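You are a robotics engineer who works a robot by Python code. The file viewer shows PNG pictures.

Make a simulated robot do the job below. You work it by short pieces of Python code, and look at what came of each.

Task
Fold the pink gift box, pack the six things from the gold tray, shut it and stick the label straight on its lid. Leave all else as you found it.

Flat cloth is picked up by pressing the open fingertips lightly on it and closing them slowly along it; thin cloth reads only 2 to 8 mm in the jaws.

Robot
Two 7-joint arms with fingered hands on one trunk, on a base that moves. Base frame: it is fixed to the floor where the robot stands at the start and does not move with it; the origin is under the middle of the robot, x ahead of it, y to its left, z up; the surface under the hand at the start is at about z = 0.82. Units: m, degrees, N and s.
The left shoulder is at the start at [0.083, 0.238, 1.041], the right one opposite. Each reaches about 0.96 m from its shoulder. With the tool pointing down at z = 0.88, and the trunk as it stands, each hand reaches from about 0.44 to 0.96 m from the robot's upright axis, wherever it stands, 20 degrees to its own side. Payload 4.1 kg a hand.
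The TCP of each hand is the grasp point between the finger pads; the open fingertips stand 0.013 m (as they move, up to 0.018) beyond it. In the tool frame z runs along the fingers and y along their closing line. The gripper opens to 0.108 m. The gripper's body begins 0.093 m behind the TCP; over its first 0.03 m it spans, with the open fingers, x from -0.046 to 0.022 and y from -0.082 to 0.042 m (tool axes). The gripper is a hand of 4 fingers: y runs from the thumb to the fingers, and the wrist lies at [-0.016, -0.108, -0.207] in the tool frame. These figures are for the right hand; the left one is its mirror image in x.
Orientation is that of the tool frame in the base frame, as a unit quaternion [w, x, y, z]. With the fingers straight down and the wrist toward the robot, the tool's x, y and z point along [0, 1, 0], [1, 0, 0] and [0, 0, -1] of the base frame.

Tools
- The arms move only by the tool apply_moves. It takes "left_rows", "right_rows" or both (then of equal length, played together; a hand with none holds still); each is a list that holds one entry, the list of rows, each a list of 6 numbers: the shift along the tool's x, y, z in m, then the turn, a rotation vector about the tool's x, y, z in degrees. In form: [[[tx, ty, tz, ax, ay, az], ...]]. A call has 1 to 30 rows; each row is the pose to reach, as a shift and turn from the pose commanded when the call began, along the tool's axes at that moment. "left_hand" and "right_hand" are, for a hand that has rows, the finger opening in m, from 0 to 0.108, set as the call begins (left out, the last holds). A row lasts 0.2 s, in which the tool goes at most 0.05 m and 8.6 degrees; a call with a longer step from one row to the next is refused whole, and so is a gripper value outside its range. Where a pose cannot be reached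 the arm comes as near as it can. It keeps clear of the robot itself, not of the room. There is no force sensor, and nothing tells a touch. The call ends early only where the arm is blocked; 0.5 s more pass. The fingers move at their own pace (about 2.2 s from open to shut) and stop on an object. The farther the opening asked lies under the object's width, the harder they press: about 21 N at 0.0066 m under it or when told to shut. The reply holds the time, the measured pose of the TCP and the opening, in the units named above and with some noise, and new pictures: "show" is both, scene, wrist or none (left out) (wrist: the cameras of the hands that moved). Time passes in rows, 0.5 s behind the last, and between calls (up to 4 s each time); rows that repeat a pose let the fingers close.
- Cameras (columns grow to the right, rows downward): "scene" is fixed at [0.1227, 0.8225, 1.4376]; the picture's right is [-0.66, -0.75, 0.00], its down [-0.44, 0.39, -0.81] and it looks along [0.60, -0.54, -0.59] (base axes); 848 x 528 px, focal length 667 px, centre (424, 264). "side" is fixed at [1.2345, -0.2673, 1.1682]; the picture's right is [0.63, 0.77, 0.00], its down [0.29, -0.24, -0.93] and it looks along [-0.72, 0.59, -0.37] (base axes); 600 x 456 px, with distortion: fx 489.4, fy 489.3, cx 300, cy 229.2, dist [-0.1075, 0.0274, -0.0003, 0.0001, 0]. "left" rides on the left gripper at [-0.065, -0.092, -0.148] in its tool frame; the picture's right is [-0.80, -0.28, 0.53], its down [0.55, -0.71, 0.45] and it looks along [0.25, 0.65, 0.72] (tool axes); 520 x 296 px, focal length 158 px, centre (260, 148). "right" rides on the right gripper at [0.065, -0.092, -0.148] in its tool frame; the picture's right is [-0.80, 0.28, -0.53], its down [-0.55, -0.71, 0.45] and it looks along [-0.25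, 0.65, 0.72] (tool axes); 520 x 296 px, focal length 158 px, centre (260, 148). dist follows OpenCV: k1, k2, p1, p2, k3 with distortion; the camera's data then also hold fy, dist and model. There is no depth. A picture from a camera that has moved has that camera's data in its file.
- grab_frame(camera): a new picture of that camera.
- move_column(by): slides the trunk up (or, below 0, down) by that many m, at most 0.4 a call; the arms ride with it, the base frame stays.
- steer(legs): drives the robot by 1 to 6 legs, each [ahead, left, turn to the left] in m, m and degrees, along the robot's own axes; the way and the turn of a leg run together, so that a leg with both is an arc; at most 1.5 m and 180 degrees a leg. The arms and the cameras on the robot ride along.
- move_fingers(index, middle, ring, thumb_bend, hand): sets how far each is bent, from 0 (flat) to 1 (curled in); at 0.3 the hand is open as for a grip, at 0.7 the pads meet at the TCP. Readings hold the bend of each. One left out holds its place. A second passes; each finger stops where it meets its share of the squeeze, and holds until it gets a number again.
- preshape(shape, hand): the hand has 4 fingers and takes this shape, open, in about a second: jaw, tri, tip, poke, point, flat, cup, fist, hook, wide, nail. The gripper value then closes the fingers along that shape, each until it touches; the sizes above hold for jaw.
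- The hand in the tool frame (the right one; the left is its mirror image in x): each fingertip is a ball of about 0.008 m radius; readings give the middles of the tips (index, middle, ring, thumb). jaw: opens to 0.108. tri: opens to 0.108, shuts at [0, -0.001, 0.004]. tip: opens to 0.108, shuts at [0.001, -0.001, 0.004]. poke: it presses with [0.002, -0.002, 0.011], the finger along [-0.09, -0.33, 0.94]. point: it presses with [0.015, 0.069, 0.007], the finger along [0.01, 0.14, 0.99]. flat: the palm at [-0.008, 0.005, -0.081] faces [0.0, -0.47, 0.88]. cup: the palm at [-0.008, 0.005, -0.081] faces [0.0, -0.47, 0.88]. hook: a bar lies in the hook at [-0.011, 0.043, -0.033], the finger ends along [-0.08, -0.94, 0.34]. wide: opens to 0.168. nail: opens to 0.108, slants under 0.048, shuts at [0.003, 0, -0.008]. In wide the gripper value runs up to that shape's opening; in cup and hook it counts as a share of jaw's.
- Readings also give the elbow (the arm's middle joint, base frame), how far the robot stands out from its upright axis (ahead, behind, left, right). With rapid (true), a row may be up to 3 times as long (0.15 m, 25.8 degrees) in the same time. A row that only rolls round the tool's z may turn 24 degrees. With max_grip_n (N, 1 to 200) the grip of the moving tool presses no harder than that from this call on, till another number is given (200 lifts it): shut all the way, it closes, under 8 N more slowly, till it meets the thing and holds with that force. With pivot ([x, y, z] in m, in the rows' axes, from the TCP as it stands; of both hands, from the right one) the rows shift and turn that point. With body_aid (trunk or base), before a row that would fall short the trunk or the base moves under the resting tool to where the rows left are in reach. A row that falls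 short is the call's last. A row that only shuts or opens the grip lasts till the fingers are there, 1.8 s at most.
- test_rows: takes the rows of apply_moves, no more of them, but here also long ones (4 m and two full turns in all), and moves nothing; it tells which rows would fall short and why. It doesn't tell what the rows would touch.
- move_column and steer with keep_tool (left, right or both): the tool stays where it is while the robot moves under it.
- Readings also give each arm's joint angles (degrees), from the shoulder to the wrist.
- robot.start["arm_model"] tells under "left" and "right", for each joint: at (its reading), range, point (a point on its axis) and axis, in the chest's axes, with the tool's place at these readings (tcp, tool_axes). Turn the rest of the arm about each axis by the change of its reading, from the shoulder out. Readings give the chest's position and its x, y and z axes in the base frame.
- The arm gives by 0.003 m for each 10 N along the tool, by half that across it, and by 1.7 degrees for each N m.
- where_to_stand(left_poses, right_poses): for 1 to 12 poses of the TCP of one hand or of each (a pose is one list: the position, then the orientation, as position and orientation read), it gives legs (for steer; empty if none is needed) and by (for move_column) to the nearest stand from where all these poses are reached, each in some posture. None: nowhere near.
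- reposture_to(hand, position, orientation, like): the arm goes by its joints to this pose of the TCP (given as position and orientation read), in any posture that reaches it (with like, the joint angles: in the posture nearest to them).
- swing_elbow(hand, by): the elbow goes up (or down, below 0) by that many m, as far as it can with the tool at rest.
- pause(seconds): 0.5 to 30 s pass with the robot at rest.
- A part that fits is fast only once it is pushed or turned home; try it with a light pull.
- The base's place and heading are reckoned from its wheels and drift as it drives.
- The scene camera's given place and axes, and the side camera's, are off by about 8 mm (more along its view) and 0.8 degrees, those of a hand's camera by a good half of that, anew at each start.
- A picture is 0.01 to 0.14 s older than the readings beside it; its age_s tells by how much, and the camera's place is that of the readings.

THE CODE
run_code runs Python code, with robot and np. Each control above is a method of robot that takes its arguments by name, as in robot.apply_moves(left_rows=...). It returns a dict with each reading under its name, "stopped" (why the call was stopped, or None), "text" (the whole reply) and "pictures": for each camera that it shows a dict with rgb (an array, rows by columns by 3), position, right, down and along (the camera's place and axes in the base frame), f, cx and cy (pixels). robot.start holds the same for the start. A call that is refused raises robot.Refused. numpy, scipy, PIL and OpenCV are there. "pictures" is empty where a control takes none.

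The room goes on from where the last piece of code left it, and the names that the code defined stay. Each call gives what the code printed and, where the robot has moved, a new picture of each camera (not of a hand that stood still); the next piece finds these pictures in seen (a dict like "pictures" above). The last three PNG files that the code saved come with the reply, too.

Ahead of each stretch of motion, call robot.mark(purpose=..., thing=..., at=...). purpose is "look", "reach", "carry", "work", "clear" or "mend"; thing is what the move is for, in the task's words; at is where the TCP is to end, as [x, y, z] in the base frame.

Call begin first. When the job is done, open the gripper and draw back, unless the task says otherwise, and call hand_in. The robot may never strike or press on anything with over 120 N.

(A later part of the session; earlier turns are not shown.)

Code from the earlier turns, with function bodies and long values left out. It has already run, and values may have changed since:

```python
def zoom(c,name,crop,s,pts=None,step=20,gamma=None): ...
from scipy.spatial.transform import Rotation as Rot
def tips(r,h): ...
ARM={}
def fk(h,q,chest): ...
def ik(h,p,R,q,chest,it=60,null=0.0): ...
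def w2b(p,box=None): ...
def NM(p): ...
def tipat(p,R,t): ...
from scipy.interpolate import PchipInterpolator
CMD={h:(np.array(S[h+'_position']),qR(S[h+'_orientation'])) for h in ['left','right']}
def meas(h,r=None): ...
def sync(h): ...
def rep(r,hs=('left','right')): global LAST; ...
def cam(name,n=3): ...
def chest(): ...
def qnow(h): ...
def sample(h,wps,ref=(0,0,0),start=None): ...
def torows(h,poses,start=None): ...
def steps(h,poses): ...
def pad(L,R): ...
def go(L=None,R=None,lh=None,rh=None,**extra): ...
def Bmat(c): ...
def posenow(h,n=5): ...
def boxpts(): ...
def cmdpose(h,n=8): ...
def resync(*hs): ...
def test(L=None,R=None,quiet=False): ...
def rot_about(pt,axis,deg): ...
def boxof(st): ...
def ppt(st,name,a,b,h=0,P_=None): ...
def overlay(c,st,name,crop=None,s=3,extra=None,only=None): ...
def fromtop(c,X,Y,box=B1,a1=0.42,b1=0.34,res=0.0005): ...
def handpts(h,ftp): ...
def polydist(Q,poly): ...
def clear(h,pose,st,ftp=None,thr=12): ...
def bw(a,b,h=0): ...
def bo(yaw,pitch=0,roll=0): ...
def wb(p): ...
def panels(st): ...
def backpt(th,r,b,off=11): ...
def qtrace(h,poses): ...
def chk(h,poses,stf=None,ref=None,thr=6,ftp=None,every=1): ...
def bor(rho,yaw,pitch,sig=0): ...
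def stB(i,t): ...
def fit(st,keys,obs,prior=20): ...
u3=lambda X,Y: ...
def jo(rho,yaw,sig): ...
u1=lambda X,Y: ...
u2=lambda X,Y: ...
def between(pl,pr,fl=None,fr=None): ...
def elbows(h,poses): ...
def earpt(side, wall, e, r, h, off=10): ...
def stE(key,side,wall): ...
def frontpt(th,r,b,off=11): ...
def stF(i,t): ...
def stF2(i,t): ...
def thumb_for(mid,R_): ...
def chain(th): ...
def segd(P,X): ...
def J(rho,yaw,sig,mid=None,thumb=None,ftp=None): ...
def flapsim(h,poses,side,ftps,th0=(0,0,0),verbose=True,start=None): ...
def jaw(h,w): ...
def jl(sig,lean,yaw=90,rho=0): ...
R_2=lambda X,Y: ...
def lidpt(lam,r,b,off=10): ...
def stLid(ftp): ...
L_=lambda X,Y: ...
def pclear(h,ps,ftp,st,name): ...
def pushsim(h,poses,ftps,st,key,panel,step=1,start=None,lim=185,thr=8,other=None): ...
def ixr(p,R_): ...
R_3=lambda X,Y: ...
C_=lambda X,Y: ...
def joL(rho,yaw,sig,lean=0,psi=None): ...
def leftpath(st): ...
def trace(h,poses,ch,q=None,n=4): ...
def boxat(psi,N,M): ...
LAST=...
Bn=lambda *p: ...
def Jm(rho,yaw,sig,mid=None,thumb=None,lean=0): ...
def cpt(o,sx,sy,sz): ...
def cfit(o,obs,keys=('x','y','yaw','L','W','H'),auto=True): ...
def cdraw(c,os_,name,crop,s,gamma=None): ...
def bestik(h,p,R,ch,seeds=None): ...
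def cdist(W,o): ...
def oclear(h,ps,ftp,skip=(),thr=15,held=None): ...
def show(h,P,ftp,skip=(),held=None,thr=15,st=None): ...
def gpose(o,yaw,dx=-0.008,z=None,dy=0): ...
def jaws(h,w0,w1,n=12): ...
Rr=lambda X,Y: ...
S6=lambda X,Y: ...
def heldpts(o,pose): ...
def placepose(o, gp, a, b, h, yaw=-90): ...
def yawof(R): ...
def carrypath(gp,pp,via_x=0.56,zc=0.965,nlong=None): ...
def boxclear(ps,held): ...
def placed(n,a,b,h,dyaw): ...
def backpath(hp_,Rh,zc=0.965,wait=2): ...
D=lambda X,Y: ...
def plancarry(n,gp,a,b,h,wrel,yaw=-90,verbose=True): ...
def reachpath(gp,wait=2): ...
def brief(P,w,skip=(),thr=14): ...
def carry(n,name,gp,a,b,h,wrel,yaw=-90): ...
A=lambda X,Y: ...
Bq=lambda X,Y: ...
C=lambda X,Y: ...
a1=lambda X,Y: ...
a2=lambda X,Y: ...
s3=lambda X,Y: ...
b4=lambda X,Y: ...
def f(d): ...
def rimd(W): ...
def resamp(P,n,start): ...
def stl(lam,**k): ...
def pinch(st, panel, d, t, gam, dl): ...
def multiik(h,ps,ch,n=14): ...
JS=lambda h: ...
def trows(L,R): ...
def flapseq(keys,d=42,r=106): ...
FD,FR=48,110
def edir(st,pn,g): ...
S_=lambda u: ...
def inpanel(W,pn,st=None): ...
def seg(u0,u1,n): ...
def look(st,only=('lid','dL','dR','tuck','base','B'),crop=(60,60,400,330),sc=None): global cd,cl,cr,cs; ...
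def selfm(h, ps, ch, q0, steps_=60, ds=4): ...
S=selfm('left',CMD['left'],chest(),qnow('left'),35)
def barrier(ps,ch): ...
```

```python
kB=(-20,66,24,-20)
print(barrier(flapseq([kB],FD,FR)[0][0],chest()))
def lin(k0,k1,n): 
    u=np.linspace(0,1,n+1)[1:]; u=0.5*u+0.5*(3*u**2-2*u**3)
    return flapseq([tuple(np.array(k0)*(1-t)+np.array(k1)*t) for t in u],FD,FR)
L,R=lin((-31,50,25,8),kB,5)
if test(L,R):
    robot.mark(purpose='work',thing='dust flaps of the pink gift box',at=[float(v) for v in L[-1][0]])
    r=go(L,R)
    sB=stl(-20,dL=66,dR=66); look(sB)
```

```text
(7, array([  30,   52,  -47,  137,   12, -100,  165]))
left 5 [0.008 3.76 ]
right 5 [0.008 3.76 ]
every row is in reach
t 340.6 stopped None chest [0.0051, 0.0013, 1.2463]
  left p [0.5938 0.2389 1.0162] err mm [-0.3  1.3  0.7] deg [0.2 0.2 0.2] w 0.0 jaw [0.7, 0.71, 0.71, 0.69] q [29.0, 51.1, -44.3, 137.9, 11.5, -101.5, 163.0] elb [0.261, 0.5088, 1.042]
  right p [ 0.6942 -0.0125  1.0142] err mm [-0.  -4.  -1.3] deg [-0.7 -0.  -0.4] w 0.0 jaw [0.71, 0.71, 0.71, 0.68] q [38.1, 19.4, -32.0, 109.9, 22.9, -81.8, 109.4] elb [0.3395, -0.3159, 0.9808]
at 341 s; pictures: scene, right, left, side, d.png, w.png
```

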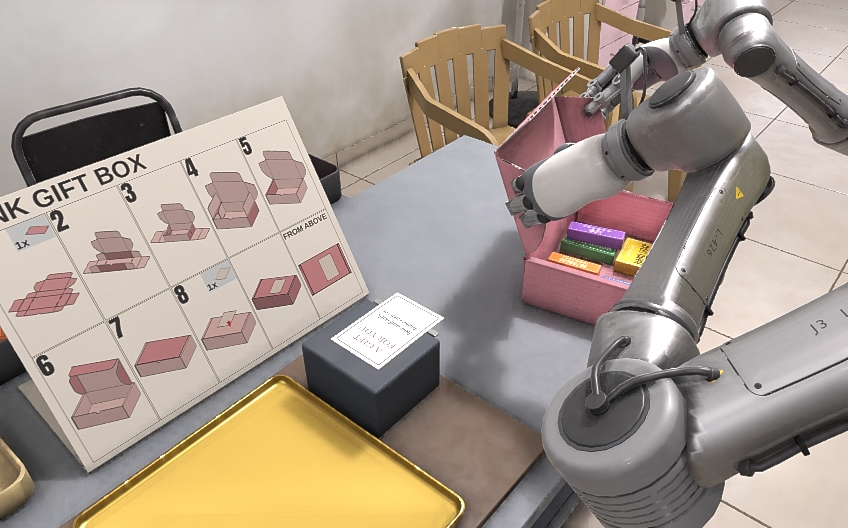

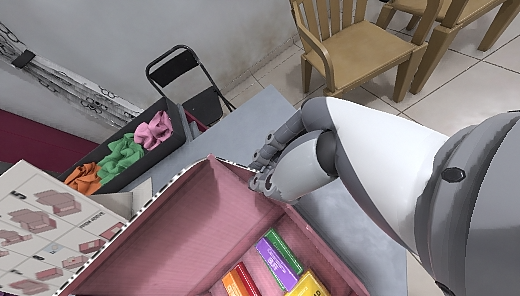

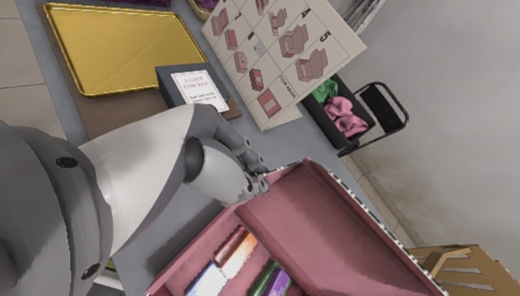

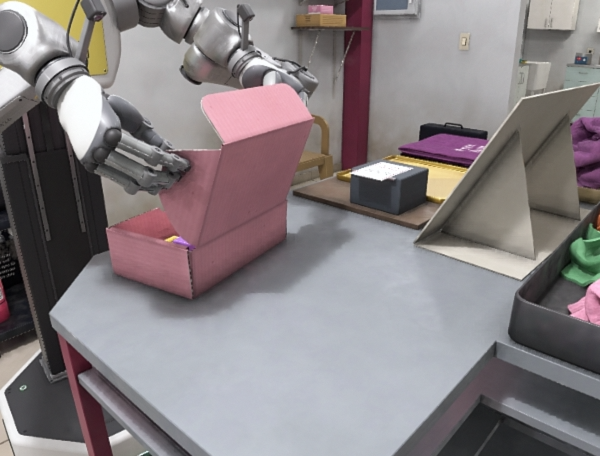

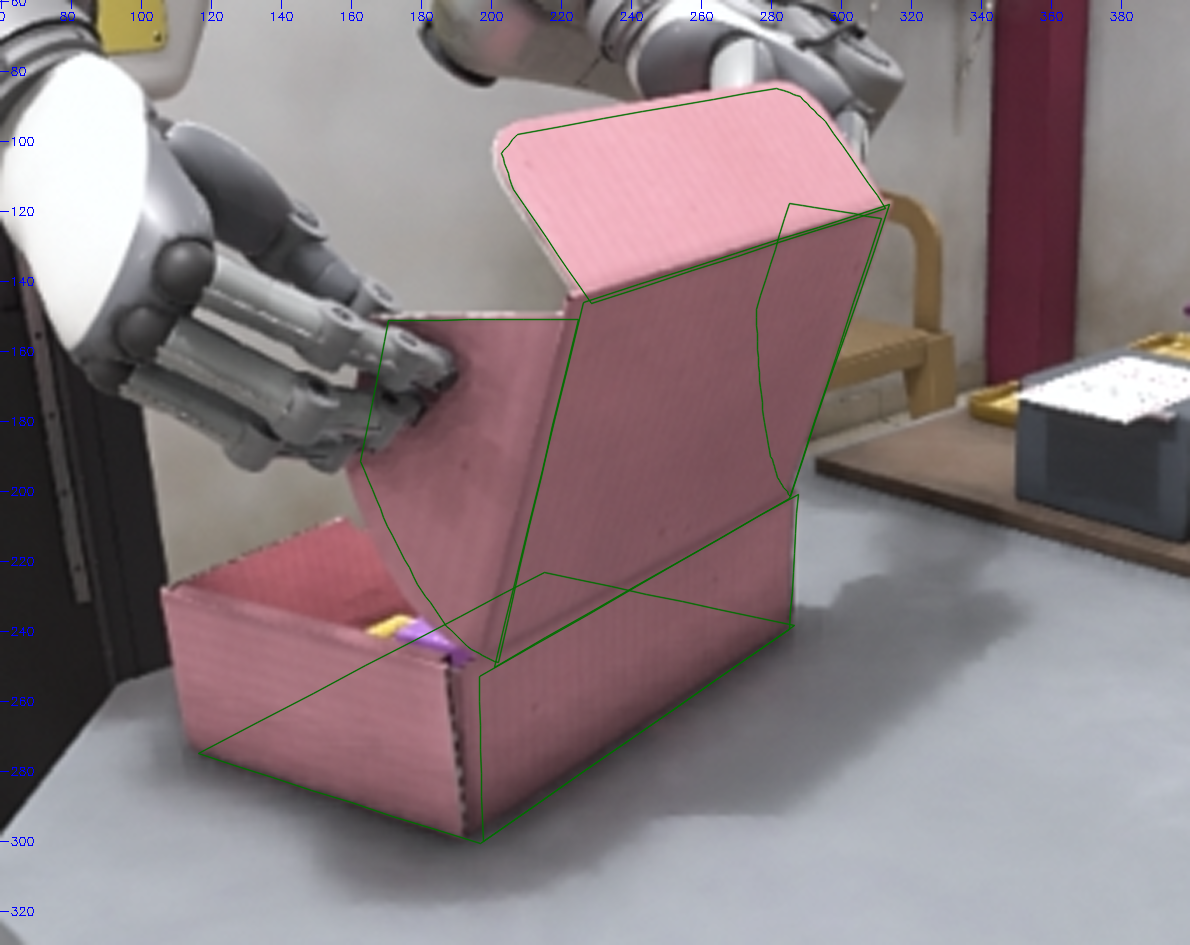

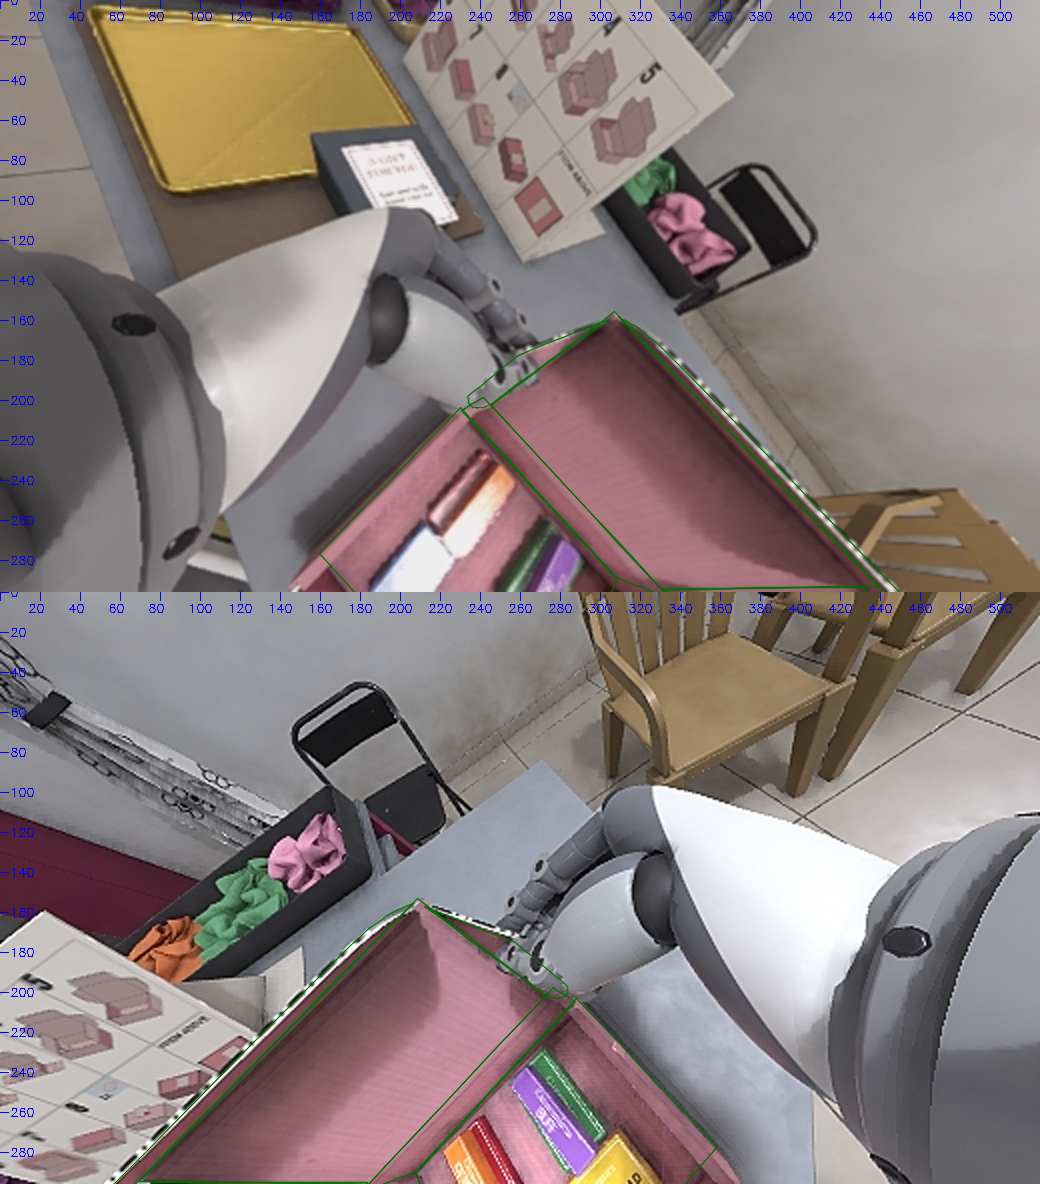

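```python
cd=cam('side',5); cs=cam('scene',5)
zoom(cd,'d.png',(90,190,310,320),5.5,step=10)
zoom(cs,'s.png',(480,50,700,340),4,step=10)
r=robot.grab_frame(camera='side')
print([k for k in r.keys()])
if 'right_position' in r: rep(r)
```

```text
['stopped', 'text', 'taken', 'pictures']
at 341 s; pictures: d.png, s.png
```

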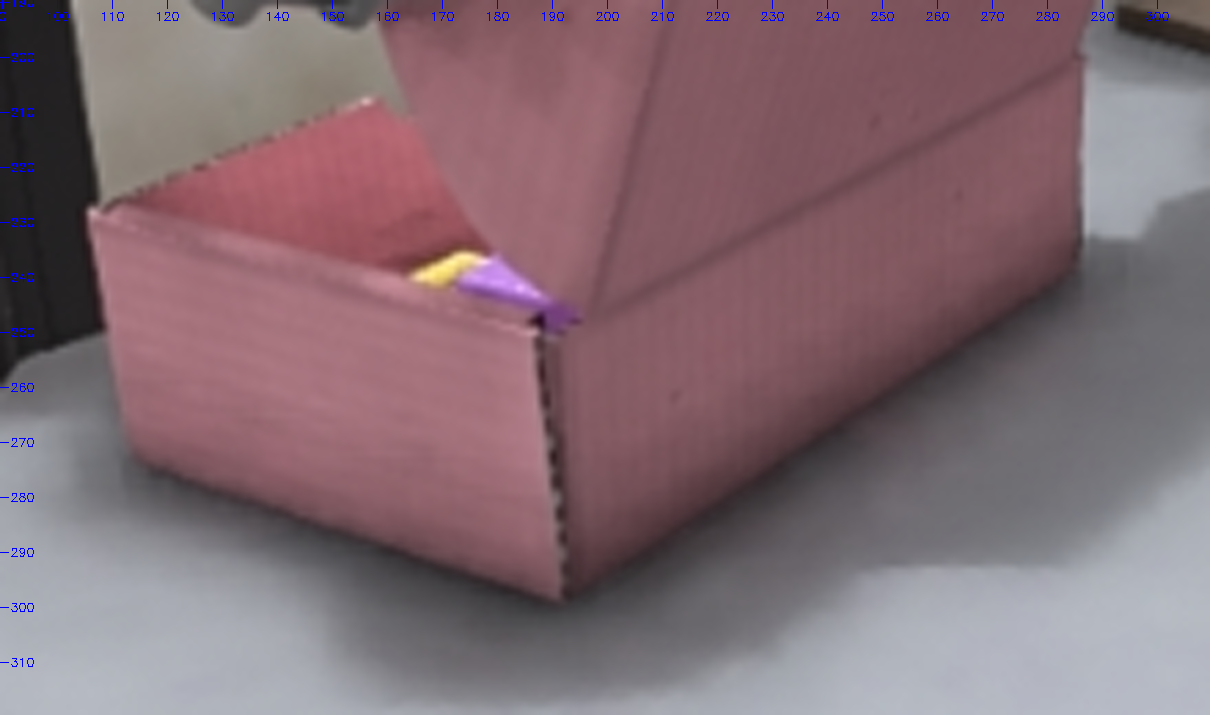

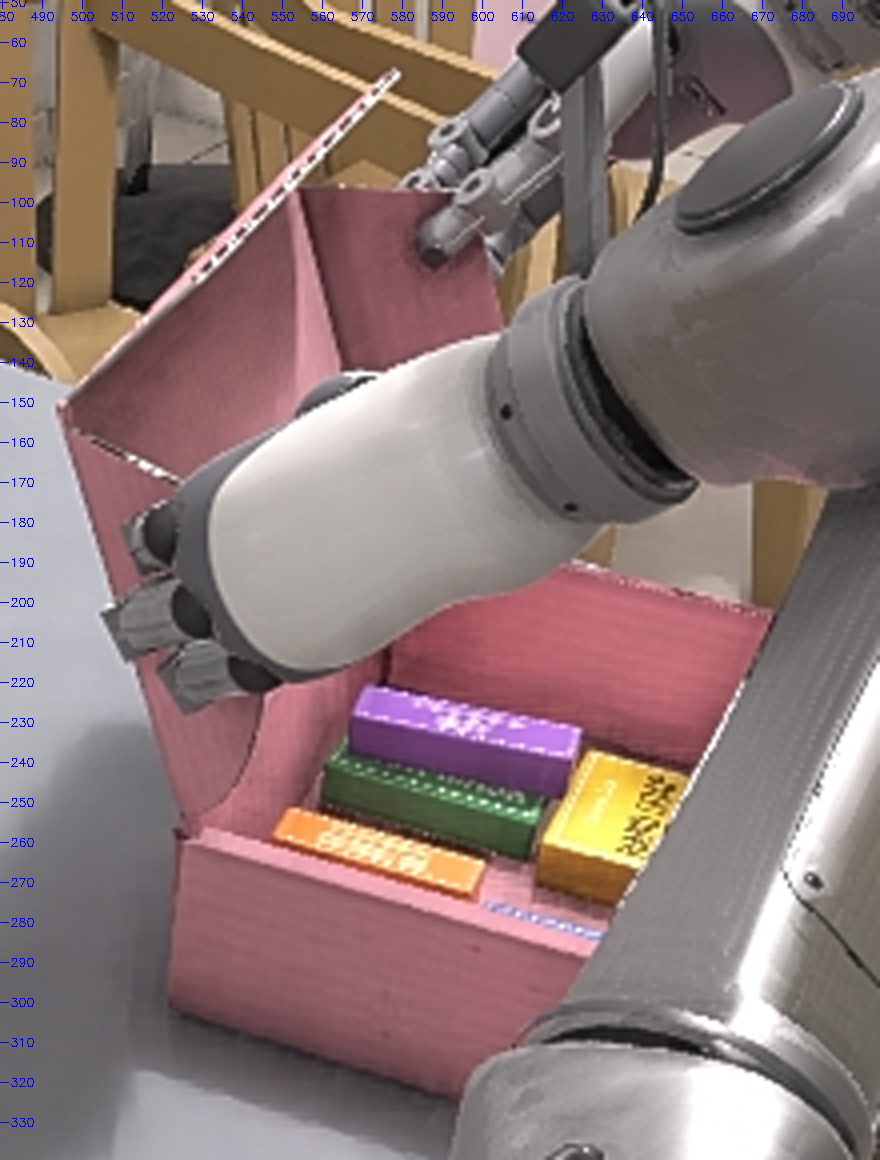

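```python
obs=[(cd,'base',80.5,-123,(192,299),-3),(cd,'base',80.5,123,(285.5,238.3),-3),(cd,'base',-80.5,-123,(113.5,272.5),-3),
(cd,'lid',306,-112,(222.5,143.5)),(cd,'lid',306,112,(312.3,117.3)),(cd,'B',152,120,(286.3,200)),(cd,'B',152,-120,(192,250.3)),
(cs,'base',80.5,123,(521.8,301),-3),(cs,'lid',306,112,(494.5,151)),(cs,'lid',306,-112,(553.5,96)),(cs,'B',152,120,(523.5,257)),(cs,'dR',276.7,-175.6,(595,97))]
s2=fit(sB,['x','y','psi','lid','dR','B'],obs)
s3=fit(sB,['x','y','psi','lid','dR','B','z','rx','ry'],obs)
for s_ in (s2,s3):
    print('lam',s_['lid']+s_['B']-90, 'R tips in dR',inpanel(tips(LAST,'right'),'dR',s_).tolist(),'L tips in dL',inpanel(tips(LAST,'left'),'dL',s_).tolist())
print(LAST['right_fingertips'],LAST['left_fingertips'])
```

```text
{'x': 0.5623, 'y': 0.085, 'psi': 20.5144, 'lid': -13.9814, 'dR': 46.7365, 'B': 83.7017} res [ 0.2  1.4  0.2  1.1  0.4  0.8 -1.7  2.3  0.5  1.   0.6  0.4 -0.1  1.  -0.1  2.2  0.6  2.4 -0.3 -2.4 -0.6  1.9 -0.1  0.2]
{'x': 0.5619, 'y': 0.0852, 'psi': 20.6397, 'lid': -14.3512, 'dR': 49.1768, 'B': 83.628, 'z': 1.8445, 'rx': 0.2044, 'ry': -0.0367} res [ 0.3  0.4  0.  -0.2  0.3 -0.  -1.2  1.5  0.7 -0.2  0.4 -0.9 -0.1 -0.1  0.3  1.2  0.3  0.9 -0.8 -3.2 -0.1  0.7  0.2 -0.5]
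lam -20.27971780636024 R tips in dR [[271.0, -150.4, 0.4], [254.8, -158.0, 2.4], [240.2, -169.0, 6.0], [265.8, -154.4, 16.8]] L tips in dL [[268.7, 153.8, -6.4], [253.7, 161.4, -7.7], [238.8, 172.2, -8.6], [265.6, 160.4, 6.8]]
lam -20.723163205883935 R tips in dR [[269.4, -150.6, -0.8], [253.2, -158.2, 0.8], [238.6, -169.3, 3.8], [264.1, -155.2, 15.3]] L tips in dL [[266.4, 153.4, -6.9], [251.3, 160.9, -8.2], [236.4, 171.6, -9.1], [263.3, 160.0, 6.4]]
[[0.0093, 0.0052, 0.0039], [-0.0087, 0.0052, 0.0034], [-0.0267, 0.0035, -0.0008], [0.0011, -0.0104, 0.0031]] [[-0.007, 0.0051, 0.0039], [0.0098, 0.0063, 0.0025], [0.0277, 0.0062, -0.0016], [-0.0013, -0.0089, 0.0035]]
at 341 s; pictures: none, as the robot has not moved
```

```python
S=selfm('left',CMD['left'],chest(),qnow('left'),30,5)
for s in S[24::3]: print(np.round(s[:7]).astype(int),np.round(s[7:10],3),round(s[10]),np.round(NM(s[7:10])))
robot.mark(purpose='work',thing='dust flaps of the pink gift box',at=[float(v) for v in CMD['left'][0]])
r=robot.swing_elbow(hand='left',by=-0.135); print(r['text'][:300]); rep(r)
```

```text
[ 41  63 -61 139  16 -94 179] [0.285 0.542 1.129] -7 [-55. 753.]
[ 34  57 -52 138  14 -97 171] [0.273 0.529 1.085] 1 [-69. 742.]
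[  27   48  -42  137   10 -101  160] [0.257 0.497 1.026] 7 [-90. 714.]
[  23   41  -35  136    6 -104  151] [0.245 0.464 0.985] 8 [-107.  683.]
[  20   33  -30  135    1 -105  141] [0.236 0.424 0.95 ] 9 [-123.  645.]
[  19   24  -24  133   -4 -106  132] [0.227 0.378 0.923] 9 [-139.  601.]
[  17   16  -19  132   -9 -106  122] [0.221 0.328 0.903] 9 [-153.  553.]
[  17    8  -14  131  -14 -105  112] [0.217 0.276 0.892] 10 [-165.  502.]
[  17   -1   -8  130  -19 -103  102] [0.216 0.222 0.89 ] 12 [-176.  449.]
[  18   -9   -2  129  -24 -100   93] [0.216 0.169 0.897] 14 [-184.  396.]
[ 20 -17   4 129 -28 -97  84] [0.219 0.118 0.912] 6 [-189.  345.]
[ 24 -25  12 128 -32 -93  76] [0.224 0.071 0.935] -2 [-192.  299.]
clock: 342.1
left_position: [0.5937, 0.2386, 1.0162]
left_orientation: [0.399, 0.047, 0.889, -0.22]
left_grip_width: 0.0
left_shape: jaw
left_bend: [0.7, 0.71, 0.71, 0.69]
left_fingertips: [[-0.0022, 0.0051, 0.0042], [0.0098, 0.0044, 0.0028], [0.0274, 0.0047, -0.0013], [-0.0013, -0.0089, 0.0035]]
le
t 342.1 stopped None chest [0.0048, 0.0012, 1.2468]
  left p [0.5937 0.2386 1.0162] err mm [-0.4  1.   0.7] deg [0.4 0.2 0.1] w 0.0 jaw [0.7, 0.71, 0.71, 0.69] q [17.9, 18.3, -20.0, 133.4, -7.9, -106.9, 123.7] elb [0.2239, 0.3392, 0.9081]
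  right p [ 0.694  -0.0124  1.0144] err mm [-0.2 -3.9 -1.1] deg [-0.4  0.  -0.3] w 0.0 jaw [0.71, 0.71, 0.71, 0.68] q [38.0, 19.4, -32.0, 109.8, 22.9, -81.7, 109.4] elb [0.3395, -0.3159, 0.9808]
at 342 s; pictures: scene, side
```

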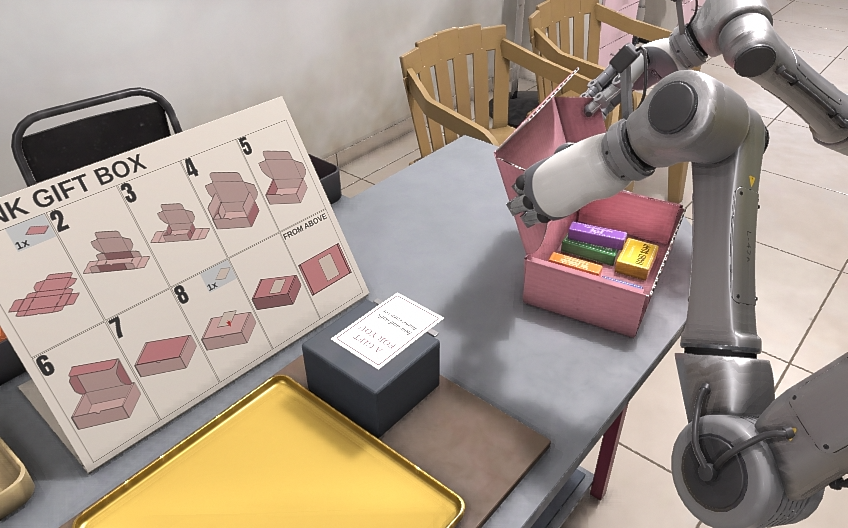

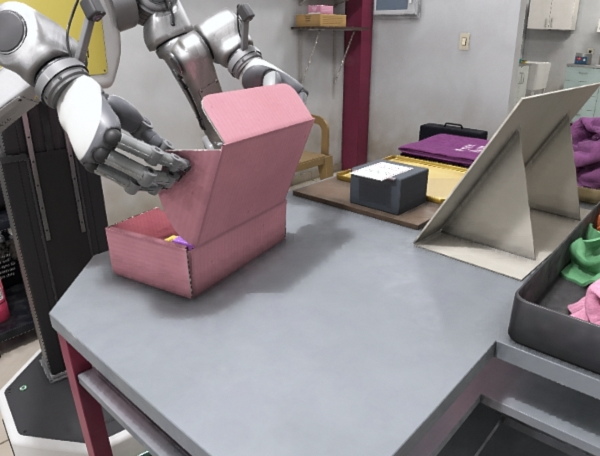

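```python
cd=cam('side',4); cs=cam('scene',4); cl=cam('left',2); cr=cam('right',2)
s4=dict(s3,dR=64,dL=64,z=0,rx=0,ry=0)
overlay(cs,s4,'s.png',(480,50,700,345),4)
overlay(cd,s4,'d.png',(90,70,330,310),4.5,only=['lid','dR','dL','tuck','base','B','F','oR'])
```

```text
at 342 s; pictures: s.png, d.png
```

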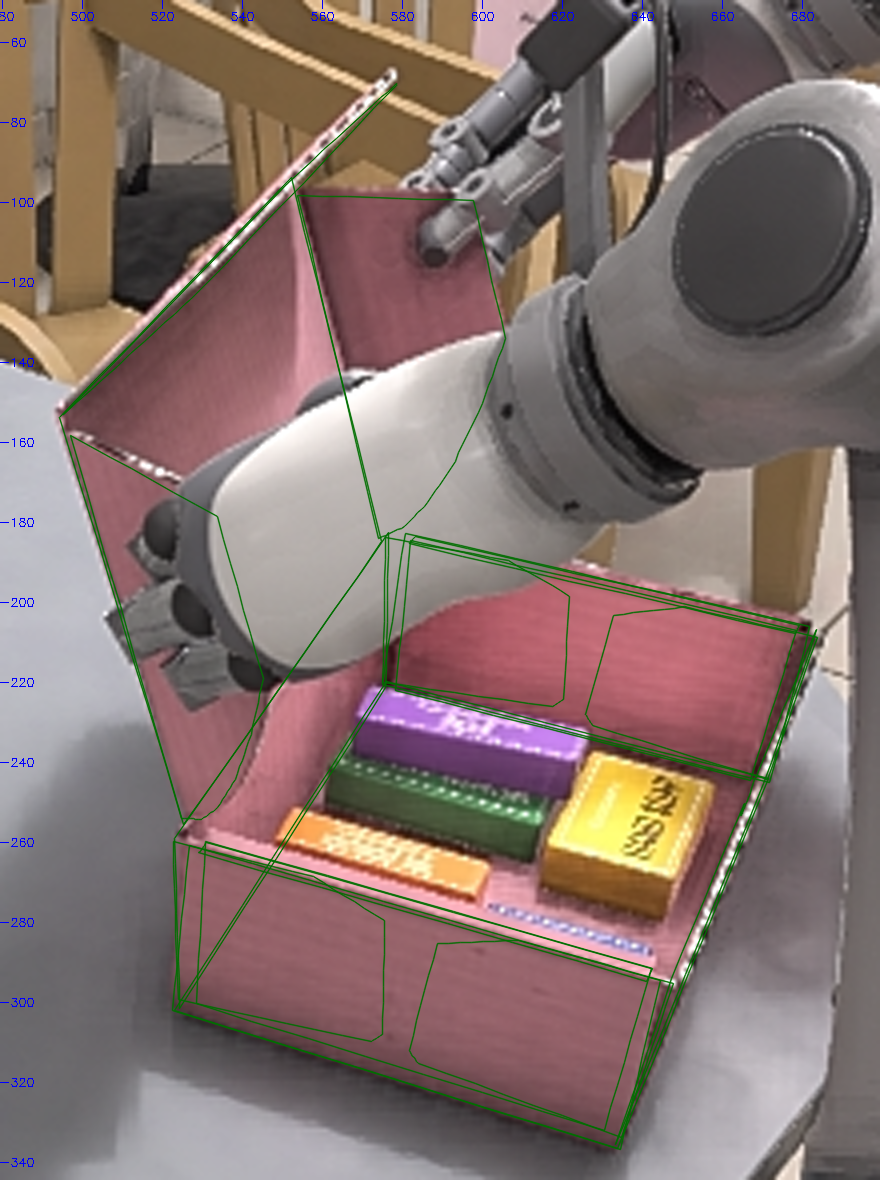

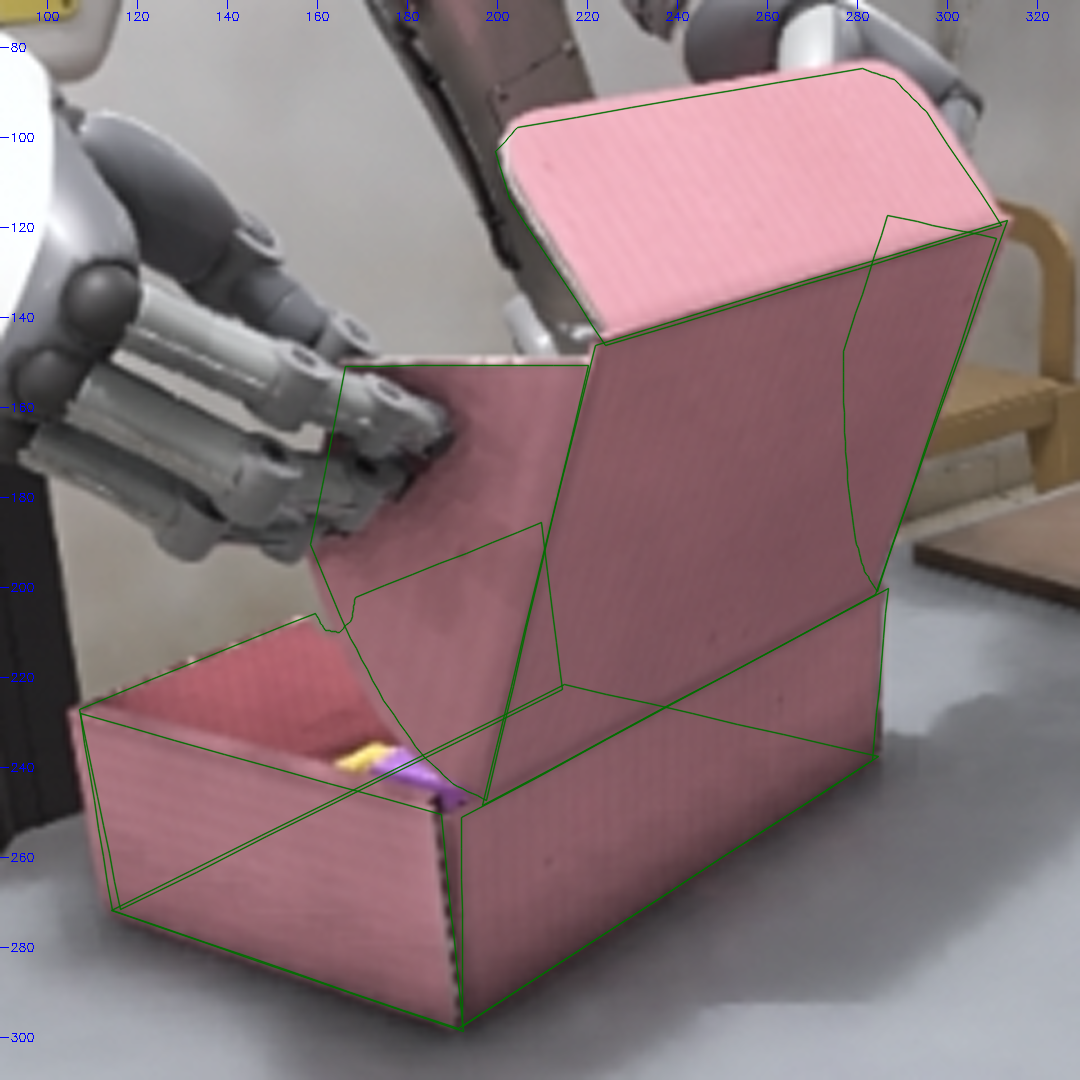

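```python
def gripcoords(h,st,ps=None):
    p,R=ps or meas(h); P=p+R@np.array([0,0,0.0035]); T_=panels(st)['lid'][0]; q=(w2b(P[None],boxof(st))[0]-T_[:3,3])@T_[:3,:3]
    sg=1 if h=='left' else -1; u=sg*q[1]-111; w=q[2]
    return dict(r=round(q[0]-152,1),d=round(np.hypot(u,w),1),th=round(np.degrees(np.arctan2(w,u)),1),u=round(u,1),w=round(w,1))
for h in ('left','right'): print(h,gripcoords(h,s4),gripcoords(h,s4,CMD[h]),gripcoords(h,stl(-20),CMD[h]))
print(s4)
```

```text
left {'r': np.float64(110.9), 'd': np.float64(46.7), 'th': np.float64(65.8), 'u': np.float64(19.1), 'w': np.float64(42.6)} {'r': np.float64(110.4), 'd': np.float64(46.0), 'th': np.float64(67.0), 'u': np.float64(18.0), 'w': np.float64(42.4)} {'r': np.float64(110.0), 'd': np.float64(47.1), 'th': np.float64(65.5), 'u': np.float64(19.5), 'w': np.float64(42.9)}
right {'r': np.float64(111.1), 'd': np.float64(44.4), 'th': np.float64(56.5), 'u': np.float64(24.5), 'w': np.float64(37.1)} {'r': np.float64(112.8), 'd': np.float64(41.6), 'th': np.float64(59.8), 'u': np.float64(20.9), 'w': np.float64(36.0)} {'r': np.float64(110.0), 'd': np.float64(47.1), 'th': np.float64(65.5), 'u': np.float64(19.5), 'w': np.float64(42.9)}
{'x': 0.5619118656587679, 'y': 0.08515569590124641, 'psi': 20.63970218999585, 'F': 86.21056900722246, 'B': 83.62799301892896, 'lid': -14.351156224812904, 'tuck': 60, 'dL': 64, 'dR': 64, 'eFL': 90, 'eFR': 90, 'eBL': 90, 'eBR': 88.99582254215947, 'h1L': 90, 'h2L': 90, 'h3L': 90, 'h1R': 90, 'h2R': 90, 'h3R': 90, 'z': 0, 'rx': 0, 'ry': 0}
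at 342 s; pictures: none, as the robot has not moved
```

```python
ST=dict(s4); BOX=boxof(ST)
GD={'left':(47.3,110.5),'right':(45,111)}
def fpose(h,k,dz=-1.5):
    lam,th,g,dl=k; p,R=pinch(stl(lam,dL=th,dR=th),'dL' if h=='left' else 'dR',GD[h][0],GD[h][1],g,dl); return p+[0,0,dz/1000],R
def fpath(h,ks,n,dz=-1.5):
    ks=np.array(ks,float); f=PchipInterpolator(np.linspace(0,1,len(ks)),ks); u=np.linspace(0,1,n+1); u=0.6*u+0.4*(3*u**2-2*u**3)
    P=[fpose(h,f(t),dz) for t in u]
    dp=CMD[h][0]-P[0][0]; dr=Rot.from_matrix(CMD[h][1]@P[0][1].T).as_rotvec(); print(h,'start offset',np.round(dp*1000,1),np.round(np.degrees(dr),1))
    return [(p+dp*max(0,1-2*t),Rot.from_rotvec(dr*max(0,1-2*t)).as_matrix()@R) for (p,R),t in zip(P[1:],u[1:])]
kC=(-13,97,30,-24)
L=fpath('left',[(-20.7,67,24,-20),kC],8); R=fpath('right',[(-20.7,61,24,-14),kC],8)
print(between(L[-1],R[-1]))
if test(L,R):
    robot.mark(purpose='work',thing='dust flaps of the pink gift box',at=[float(v) for v in L[-1][0]])
    r=go(L,R)
    sB=stl(-13,dL=94,dR=94); look(sB,sc=(480,50,700,345),only=['lid','dR','dL','tuck','base','B','F'])
```

```text
left start offset [ 0.3 -0.4  1.3] [-0.1 -0.8  0.6]
right start offset [2.5 1.7 2.2] [1.9 1.2 1.2]
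29
left 8 [0.005 3.937]
right 8 [0.006 4.557]
left hand would fall short: row 7, 8 (row 7: the arm would meet the other arm; short by 0.003 m and 3.0 degrees; another posture of the arm reaches the last pose; with body_aid the robot looks for a place from which the rows are in reach)
at 342 s; pictures: scene, side
```

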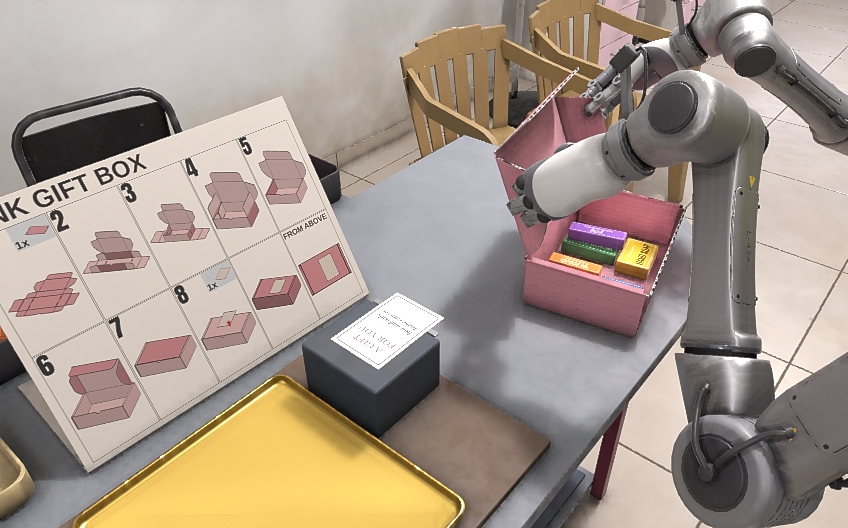

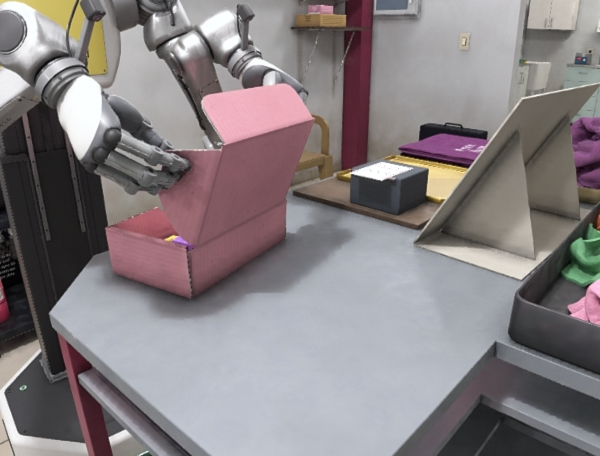

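```python
for dl in (-26,-28):
    kC=(-13,96,30,dl)
    L=fpath('left',[(-20.7,67,24,-20),kC],8); R=fpath('right',[(-20.7,61,24,-14),kC],8)
    rest=[(0,96,36,dl),(12,96,42,dl),(22,96,46,dl),(30,96,50,dl),(38,96,54,dl),(46,95,58,dl)]
    print(dl,between(L[-1],R[-1]),trows(L+[fpose('left',k) for k in rest],R+[fpose('right',k) for k in rest]))
    print(clear('left',L[-1],stl(-13,dL=96,dR=96),JS('left'),4))
```

```text
left start offset [ 0.3 -0.4  1.3] [-0.1 -0.8  0.6]
right start offset [2.5 1.7 2.2] [1.9 1.2 1.2]
-26 56 every row is in reach
index/dL -1, middle/dL -1, ring/dL 1, thumb/dL -4
left start offset [ 0.3 -0.4  1.3] [-0.1 -0.8  0.6]
right start offset [2.5 1.7 2.2] [1.9 1.2 1.2]
-28 73 every row is in reach
index/dL -1, middle/dL -1, ring/dL 1, thumb/dL -4
at 342 s; pictures: scene, side
```

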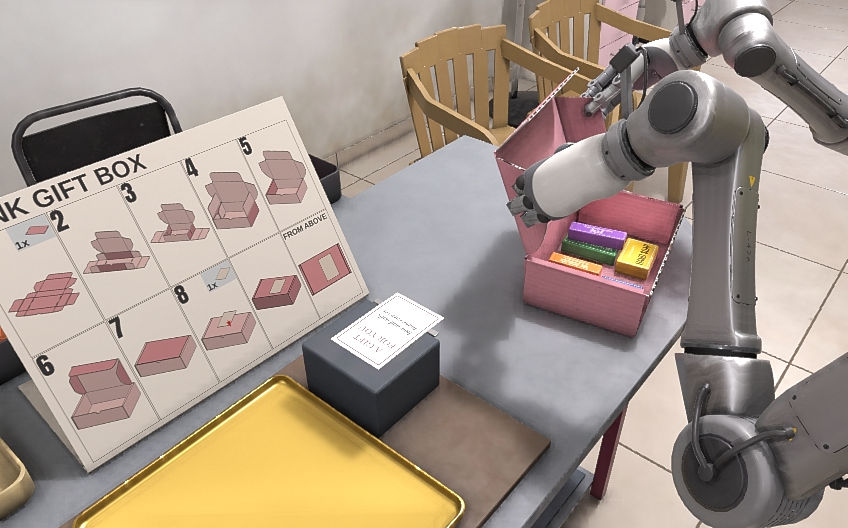

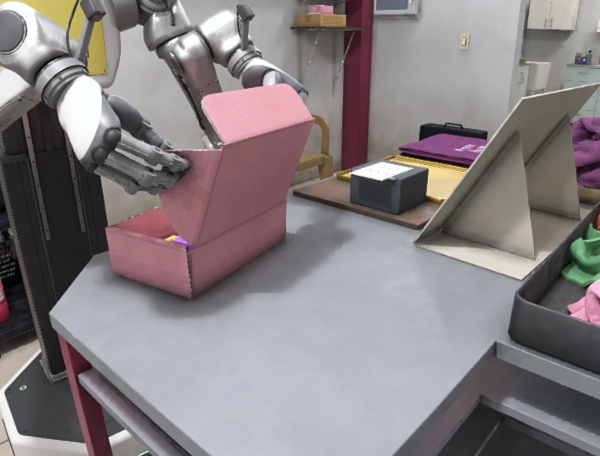

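```python
kC=(-13,96,30,-26)
L=fpath('left',[(-20.7,67,24,-20),kC],7); R=fpath('right',[(-20.7,61,24,-14),kC],7)
if test(L,R):
    robot.mark(purpose='work',thing='dust flaps of the pink gift box',at=[float(v) for v in L[-1][0]])
    r=go(L,R)
    sB=stl(-13,dL=92,dR=92); look(sB,sc=(480,50,700,345),only=['lid','dR','dL','tuck','base','B','F'])
    print(LAST['right_fingertips'],LAST['left_fingertips'])
```

```text
left start offset [ 0.3 -0.4  1.3] [-0.1 -0.8  0.6]
right start offset [2.5 1.7 2.2] [1.9 1.2 1.2]
left 7 [0.005 3.974]
right 7 [0.007 4.569]
every row is in reach
t 344.2 stopped None chest [0.0036, -0.0008, 1.2466]
  left p [0.5825 0.2124 1.0156] err mm [-1.2  4.4  1.7] deg [ 0.3  0.3 -1.3] w 0.0 jaw [0.7, 0.7, 0.71, 0.69] q [21.8, 2.0, -25.0, 122.2, -39.0, -116.2, 125.1] elb [0.2417, 0.2267, 0.901]
  right p [0.662  0.0026 1.0137] err mm [ 0.4 -5.2 -0.1] deg [-0.6 -0.5 -0.9] w 0.0 jaw [0.7, 0.7, 0.71, 0.68] q [38.9, 12.0, -45.0, 111.6, -4.7, -100.9, 134.5] elb [0.3367, -0.2674, 0.9672]
[[0.0093, 0.0052, 0.0039], [-0.0089, 0.0069, 0.0046], [-0.0263, 0.0061, 0.0007], [0.0008, -0.0087, 0.0031]] [[-0.0055, 0.0059, 0.0052], [0.0095, 0.007, 0.004], [0.0281, 0.0055, 0.0004], [-0.0013, -0.0089, 0.0035]]
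at 344 s; pictures: scene, right, left, side, d.png, s.png, w.png
```

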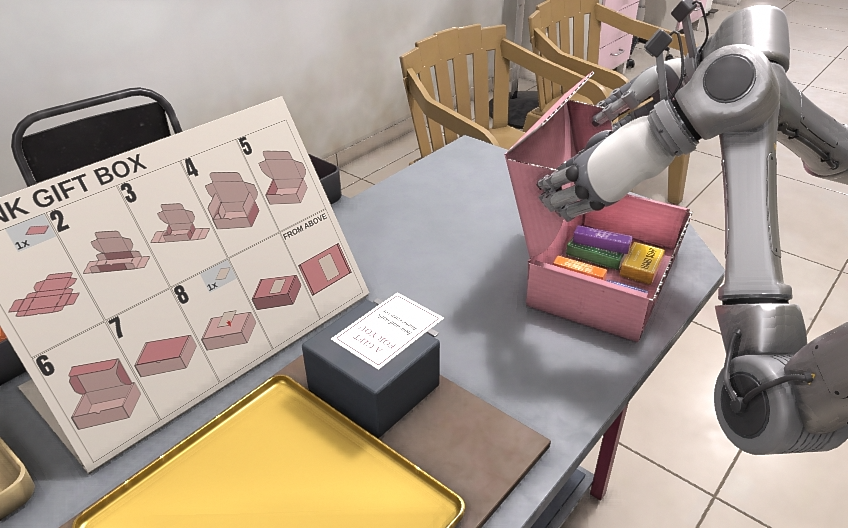

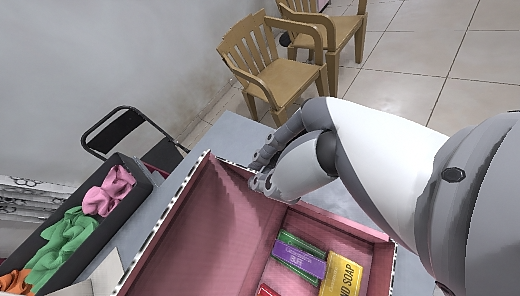

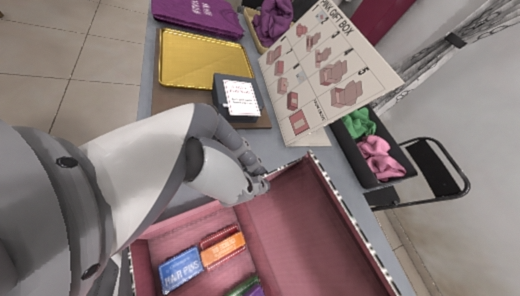

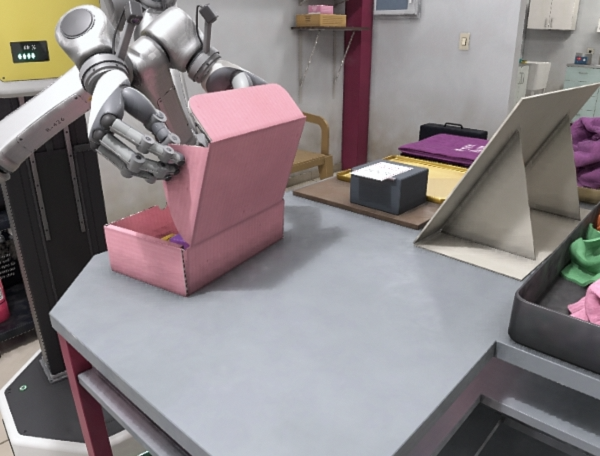

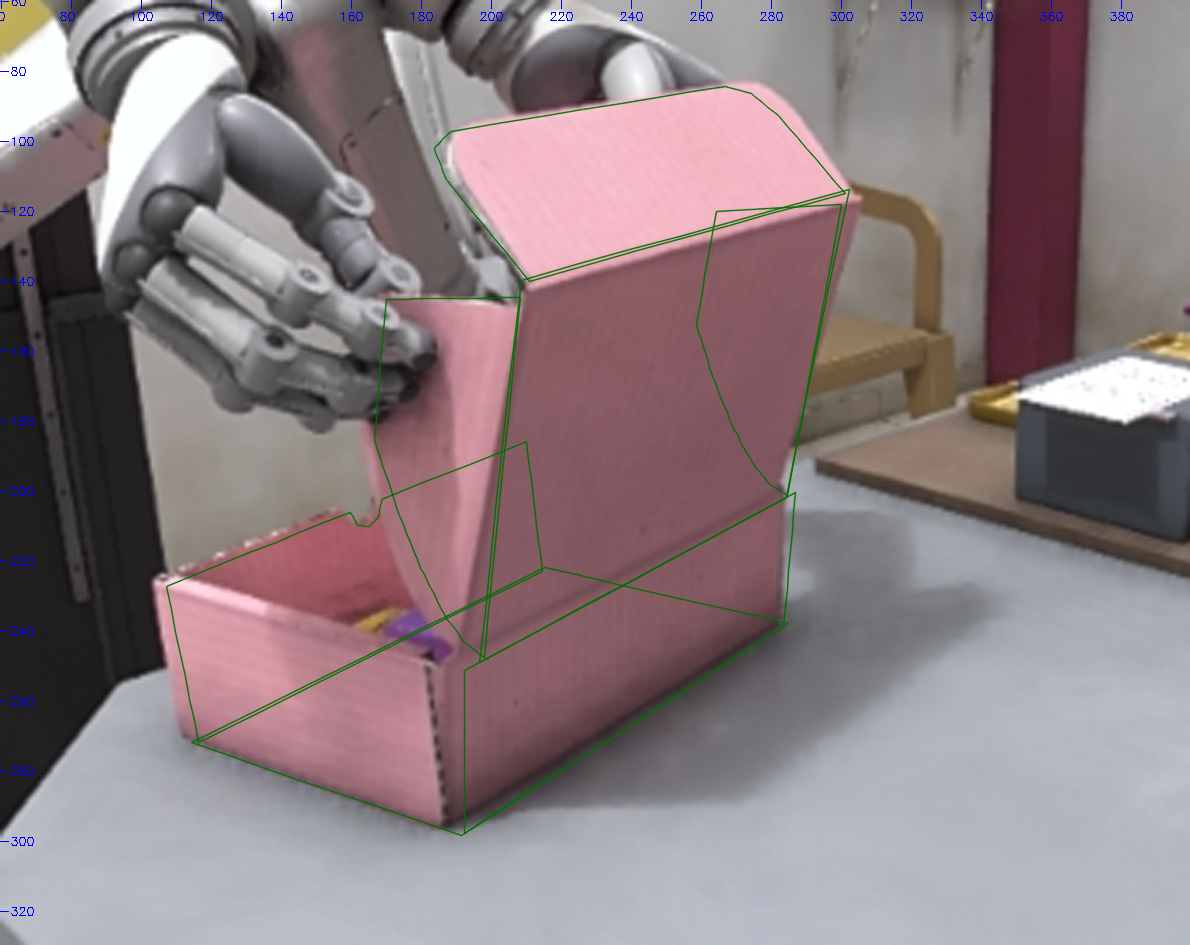

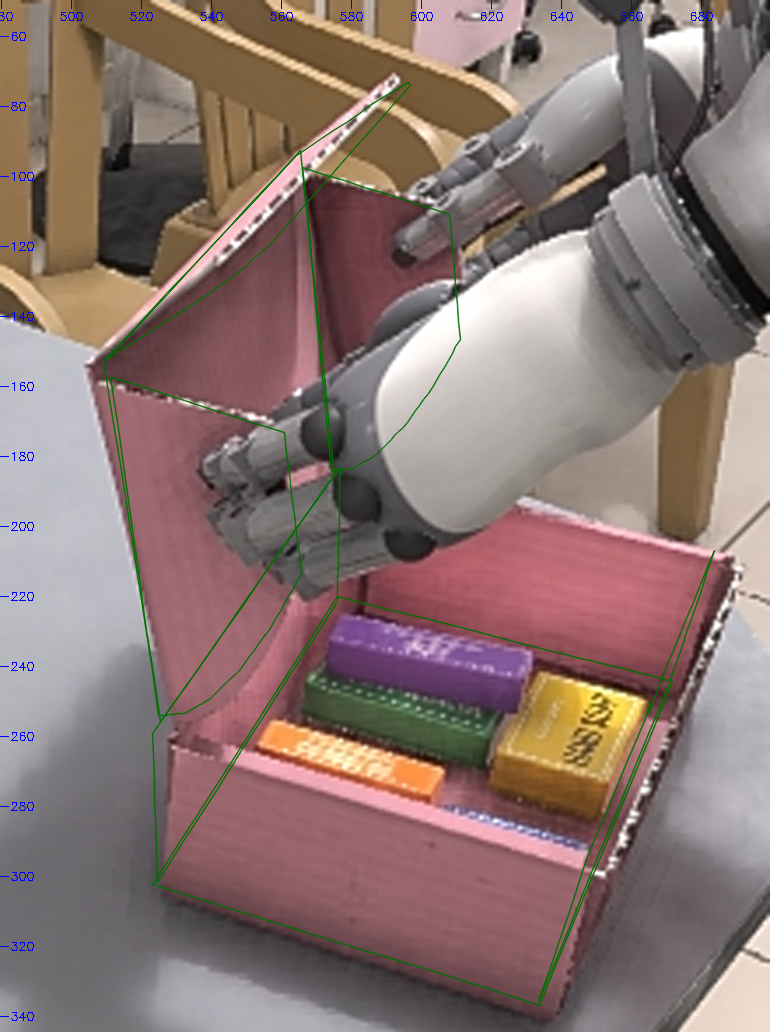

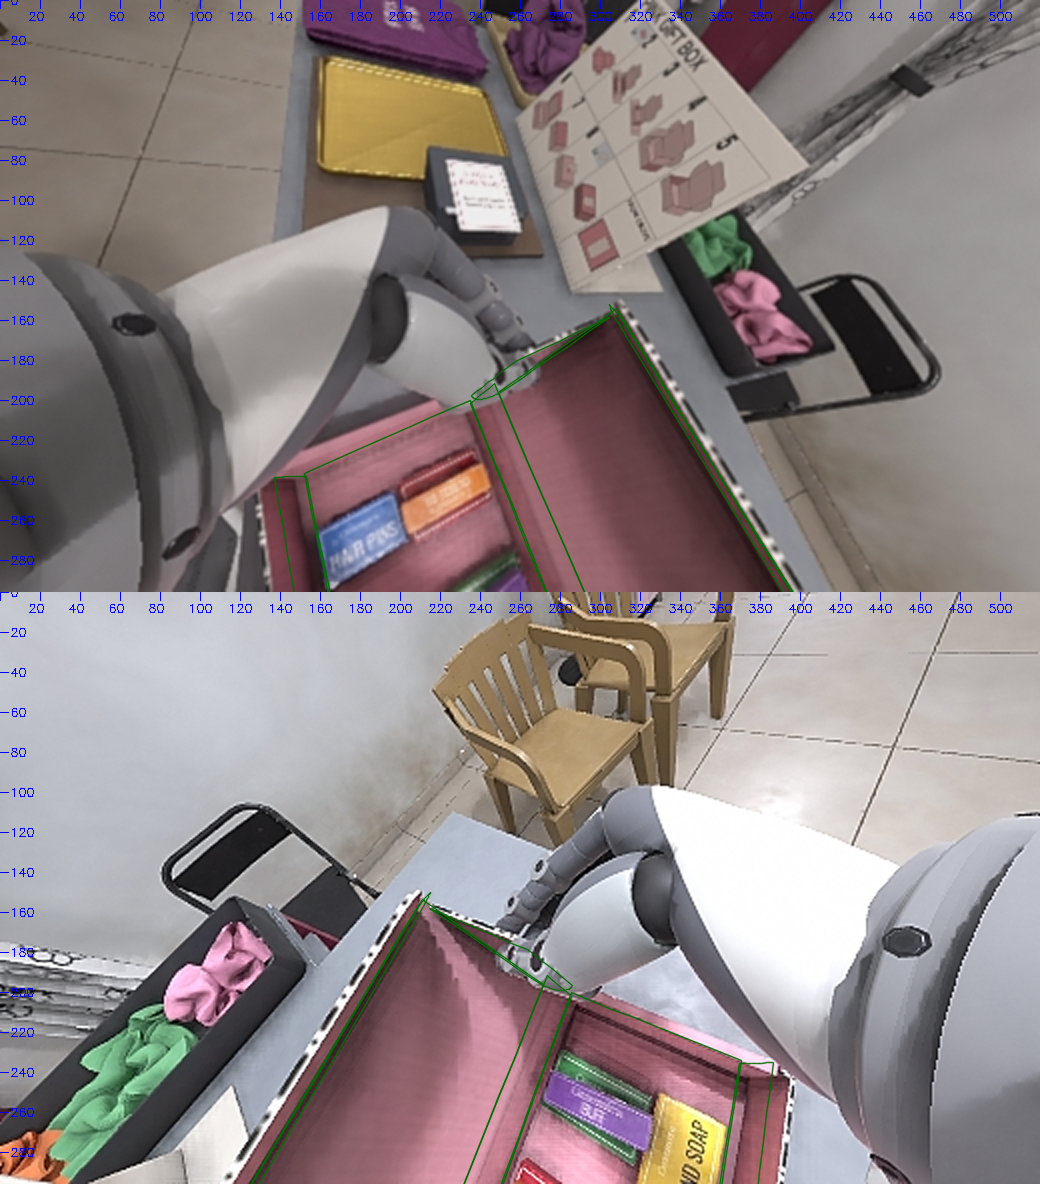

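```python
zoom(cd,'d.png',(90,70,330,310),4.5,step=10)
zoom(cs,'s.png',(490,60,700,345),4,step=10)
```

```text
at 344 s; pictures: d.png, s.png
```

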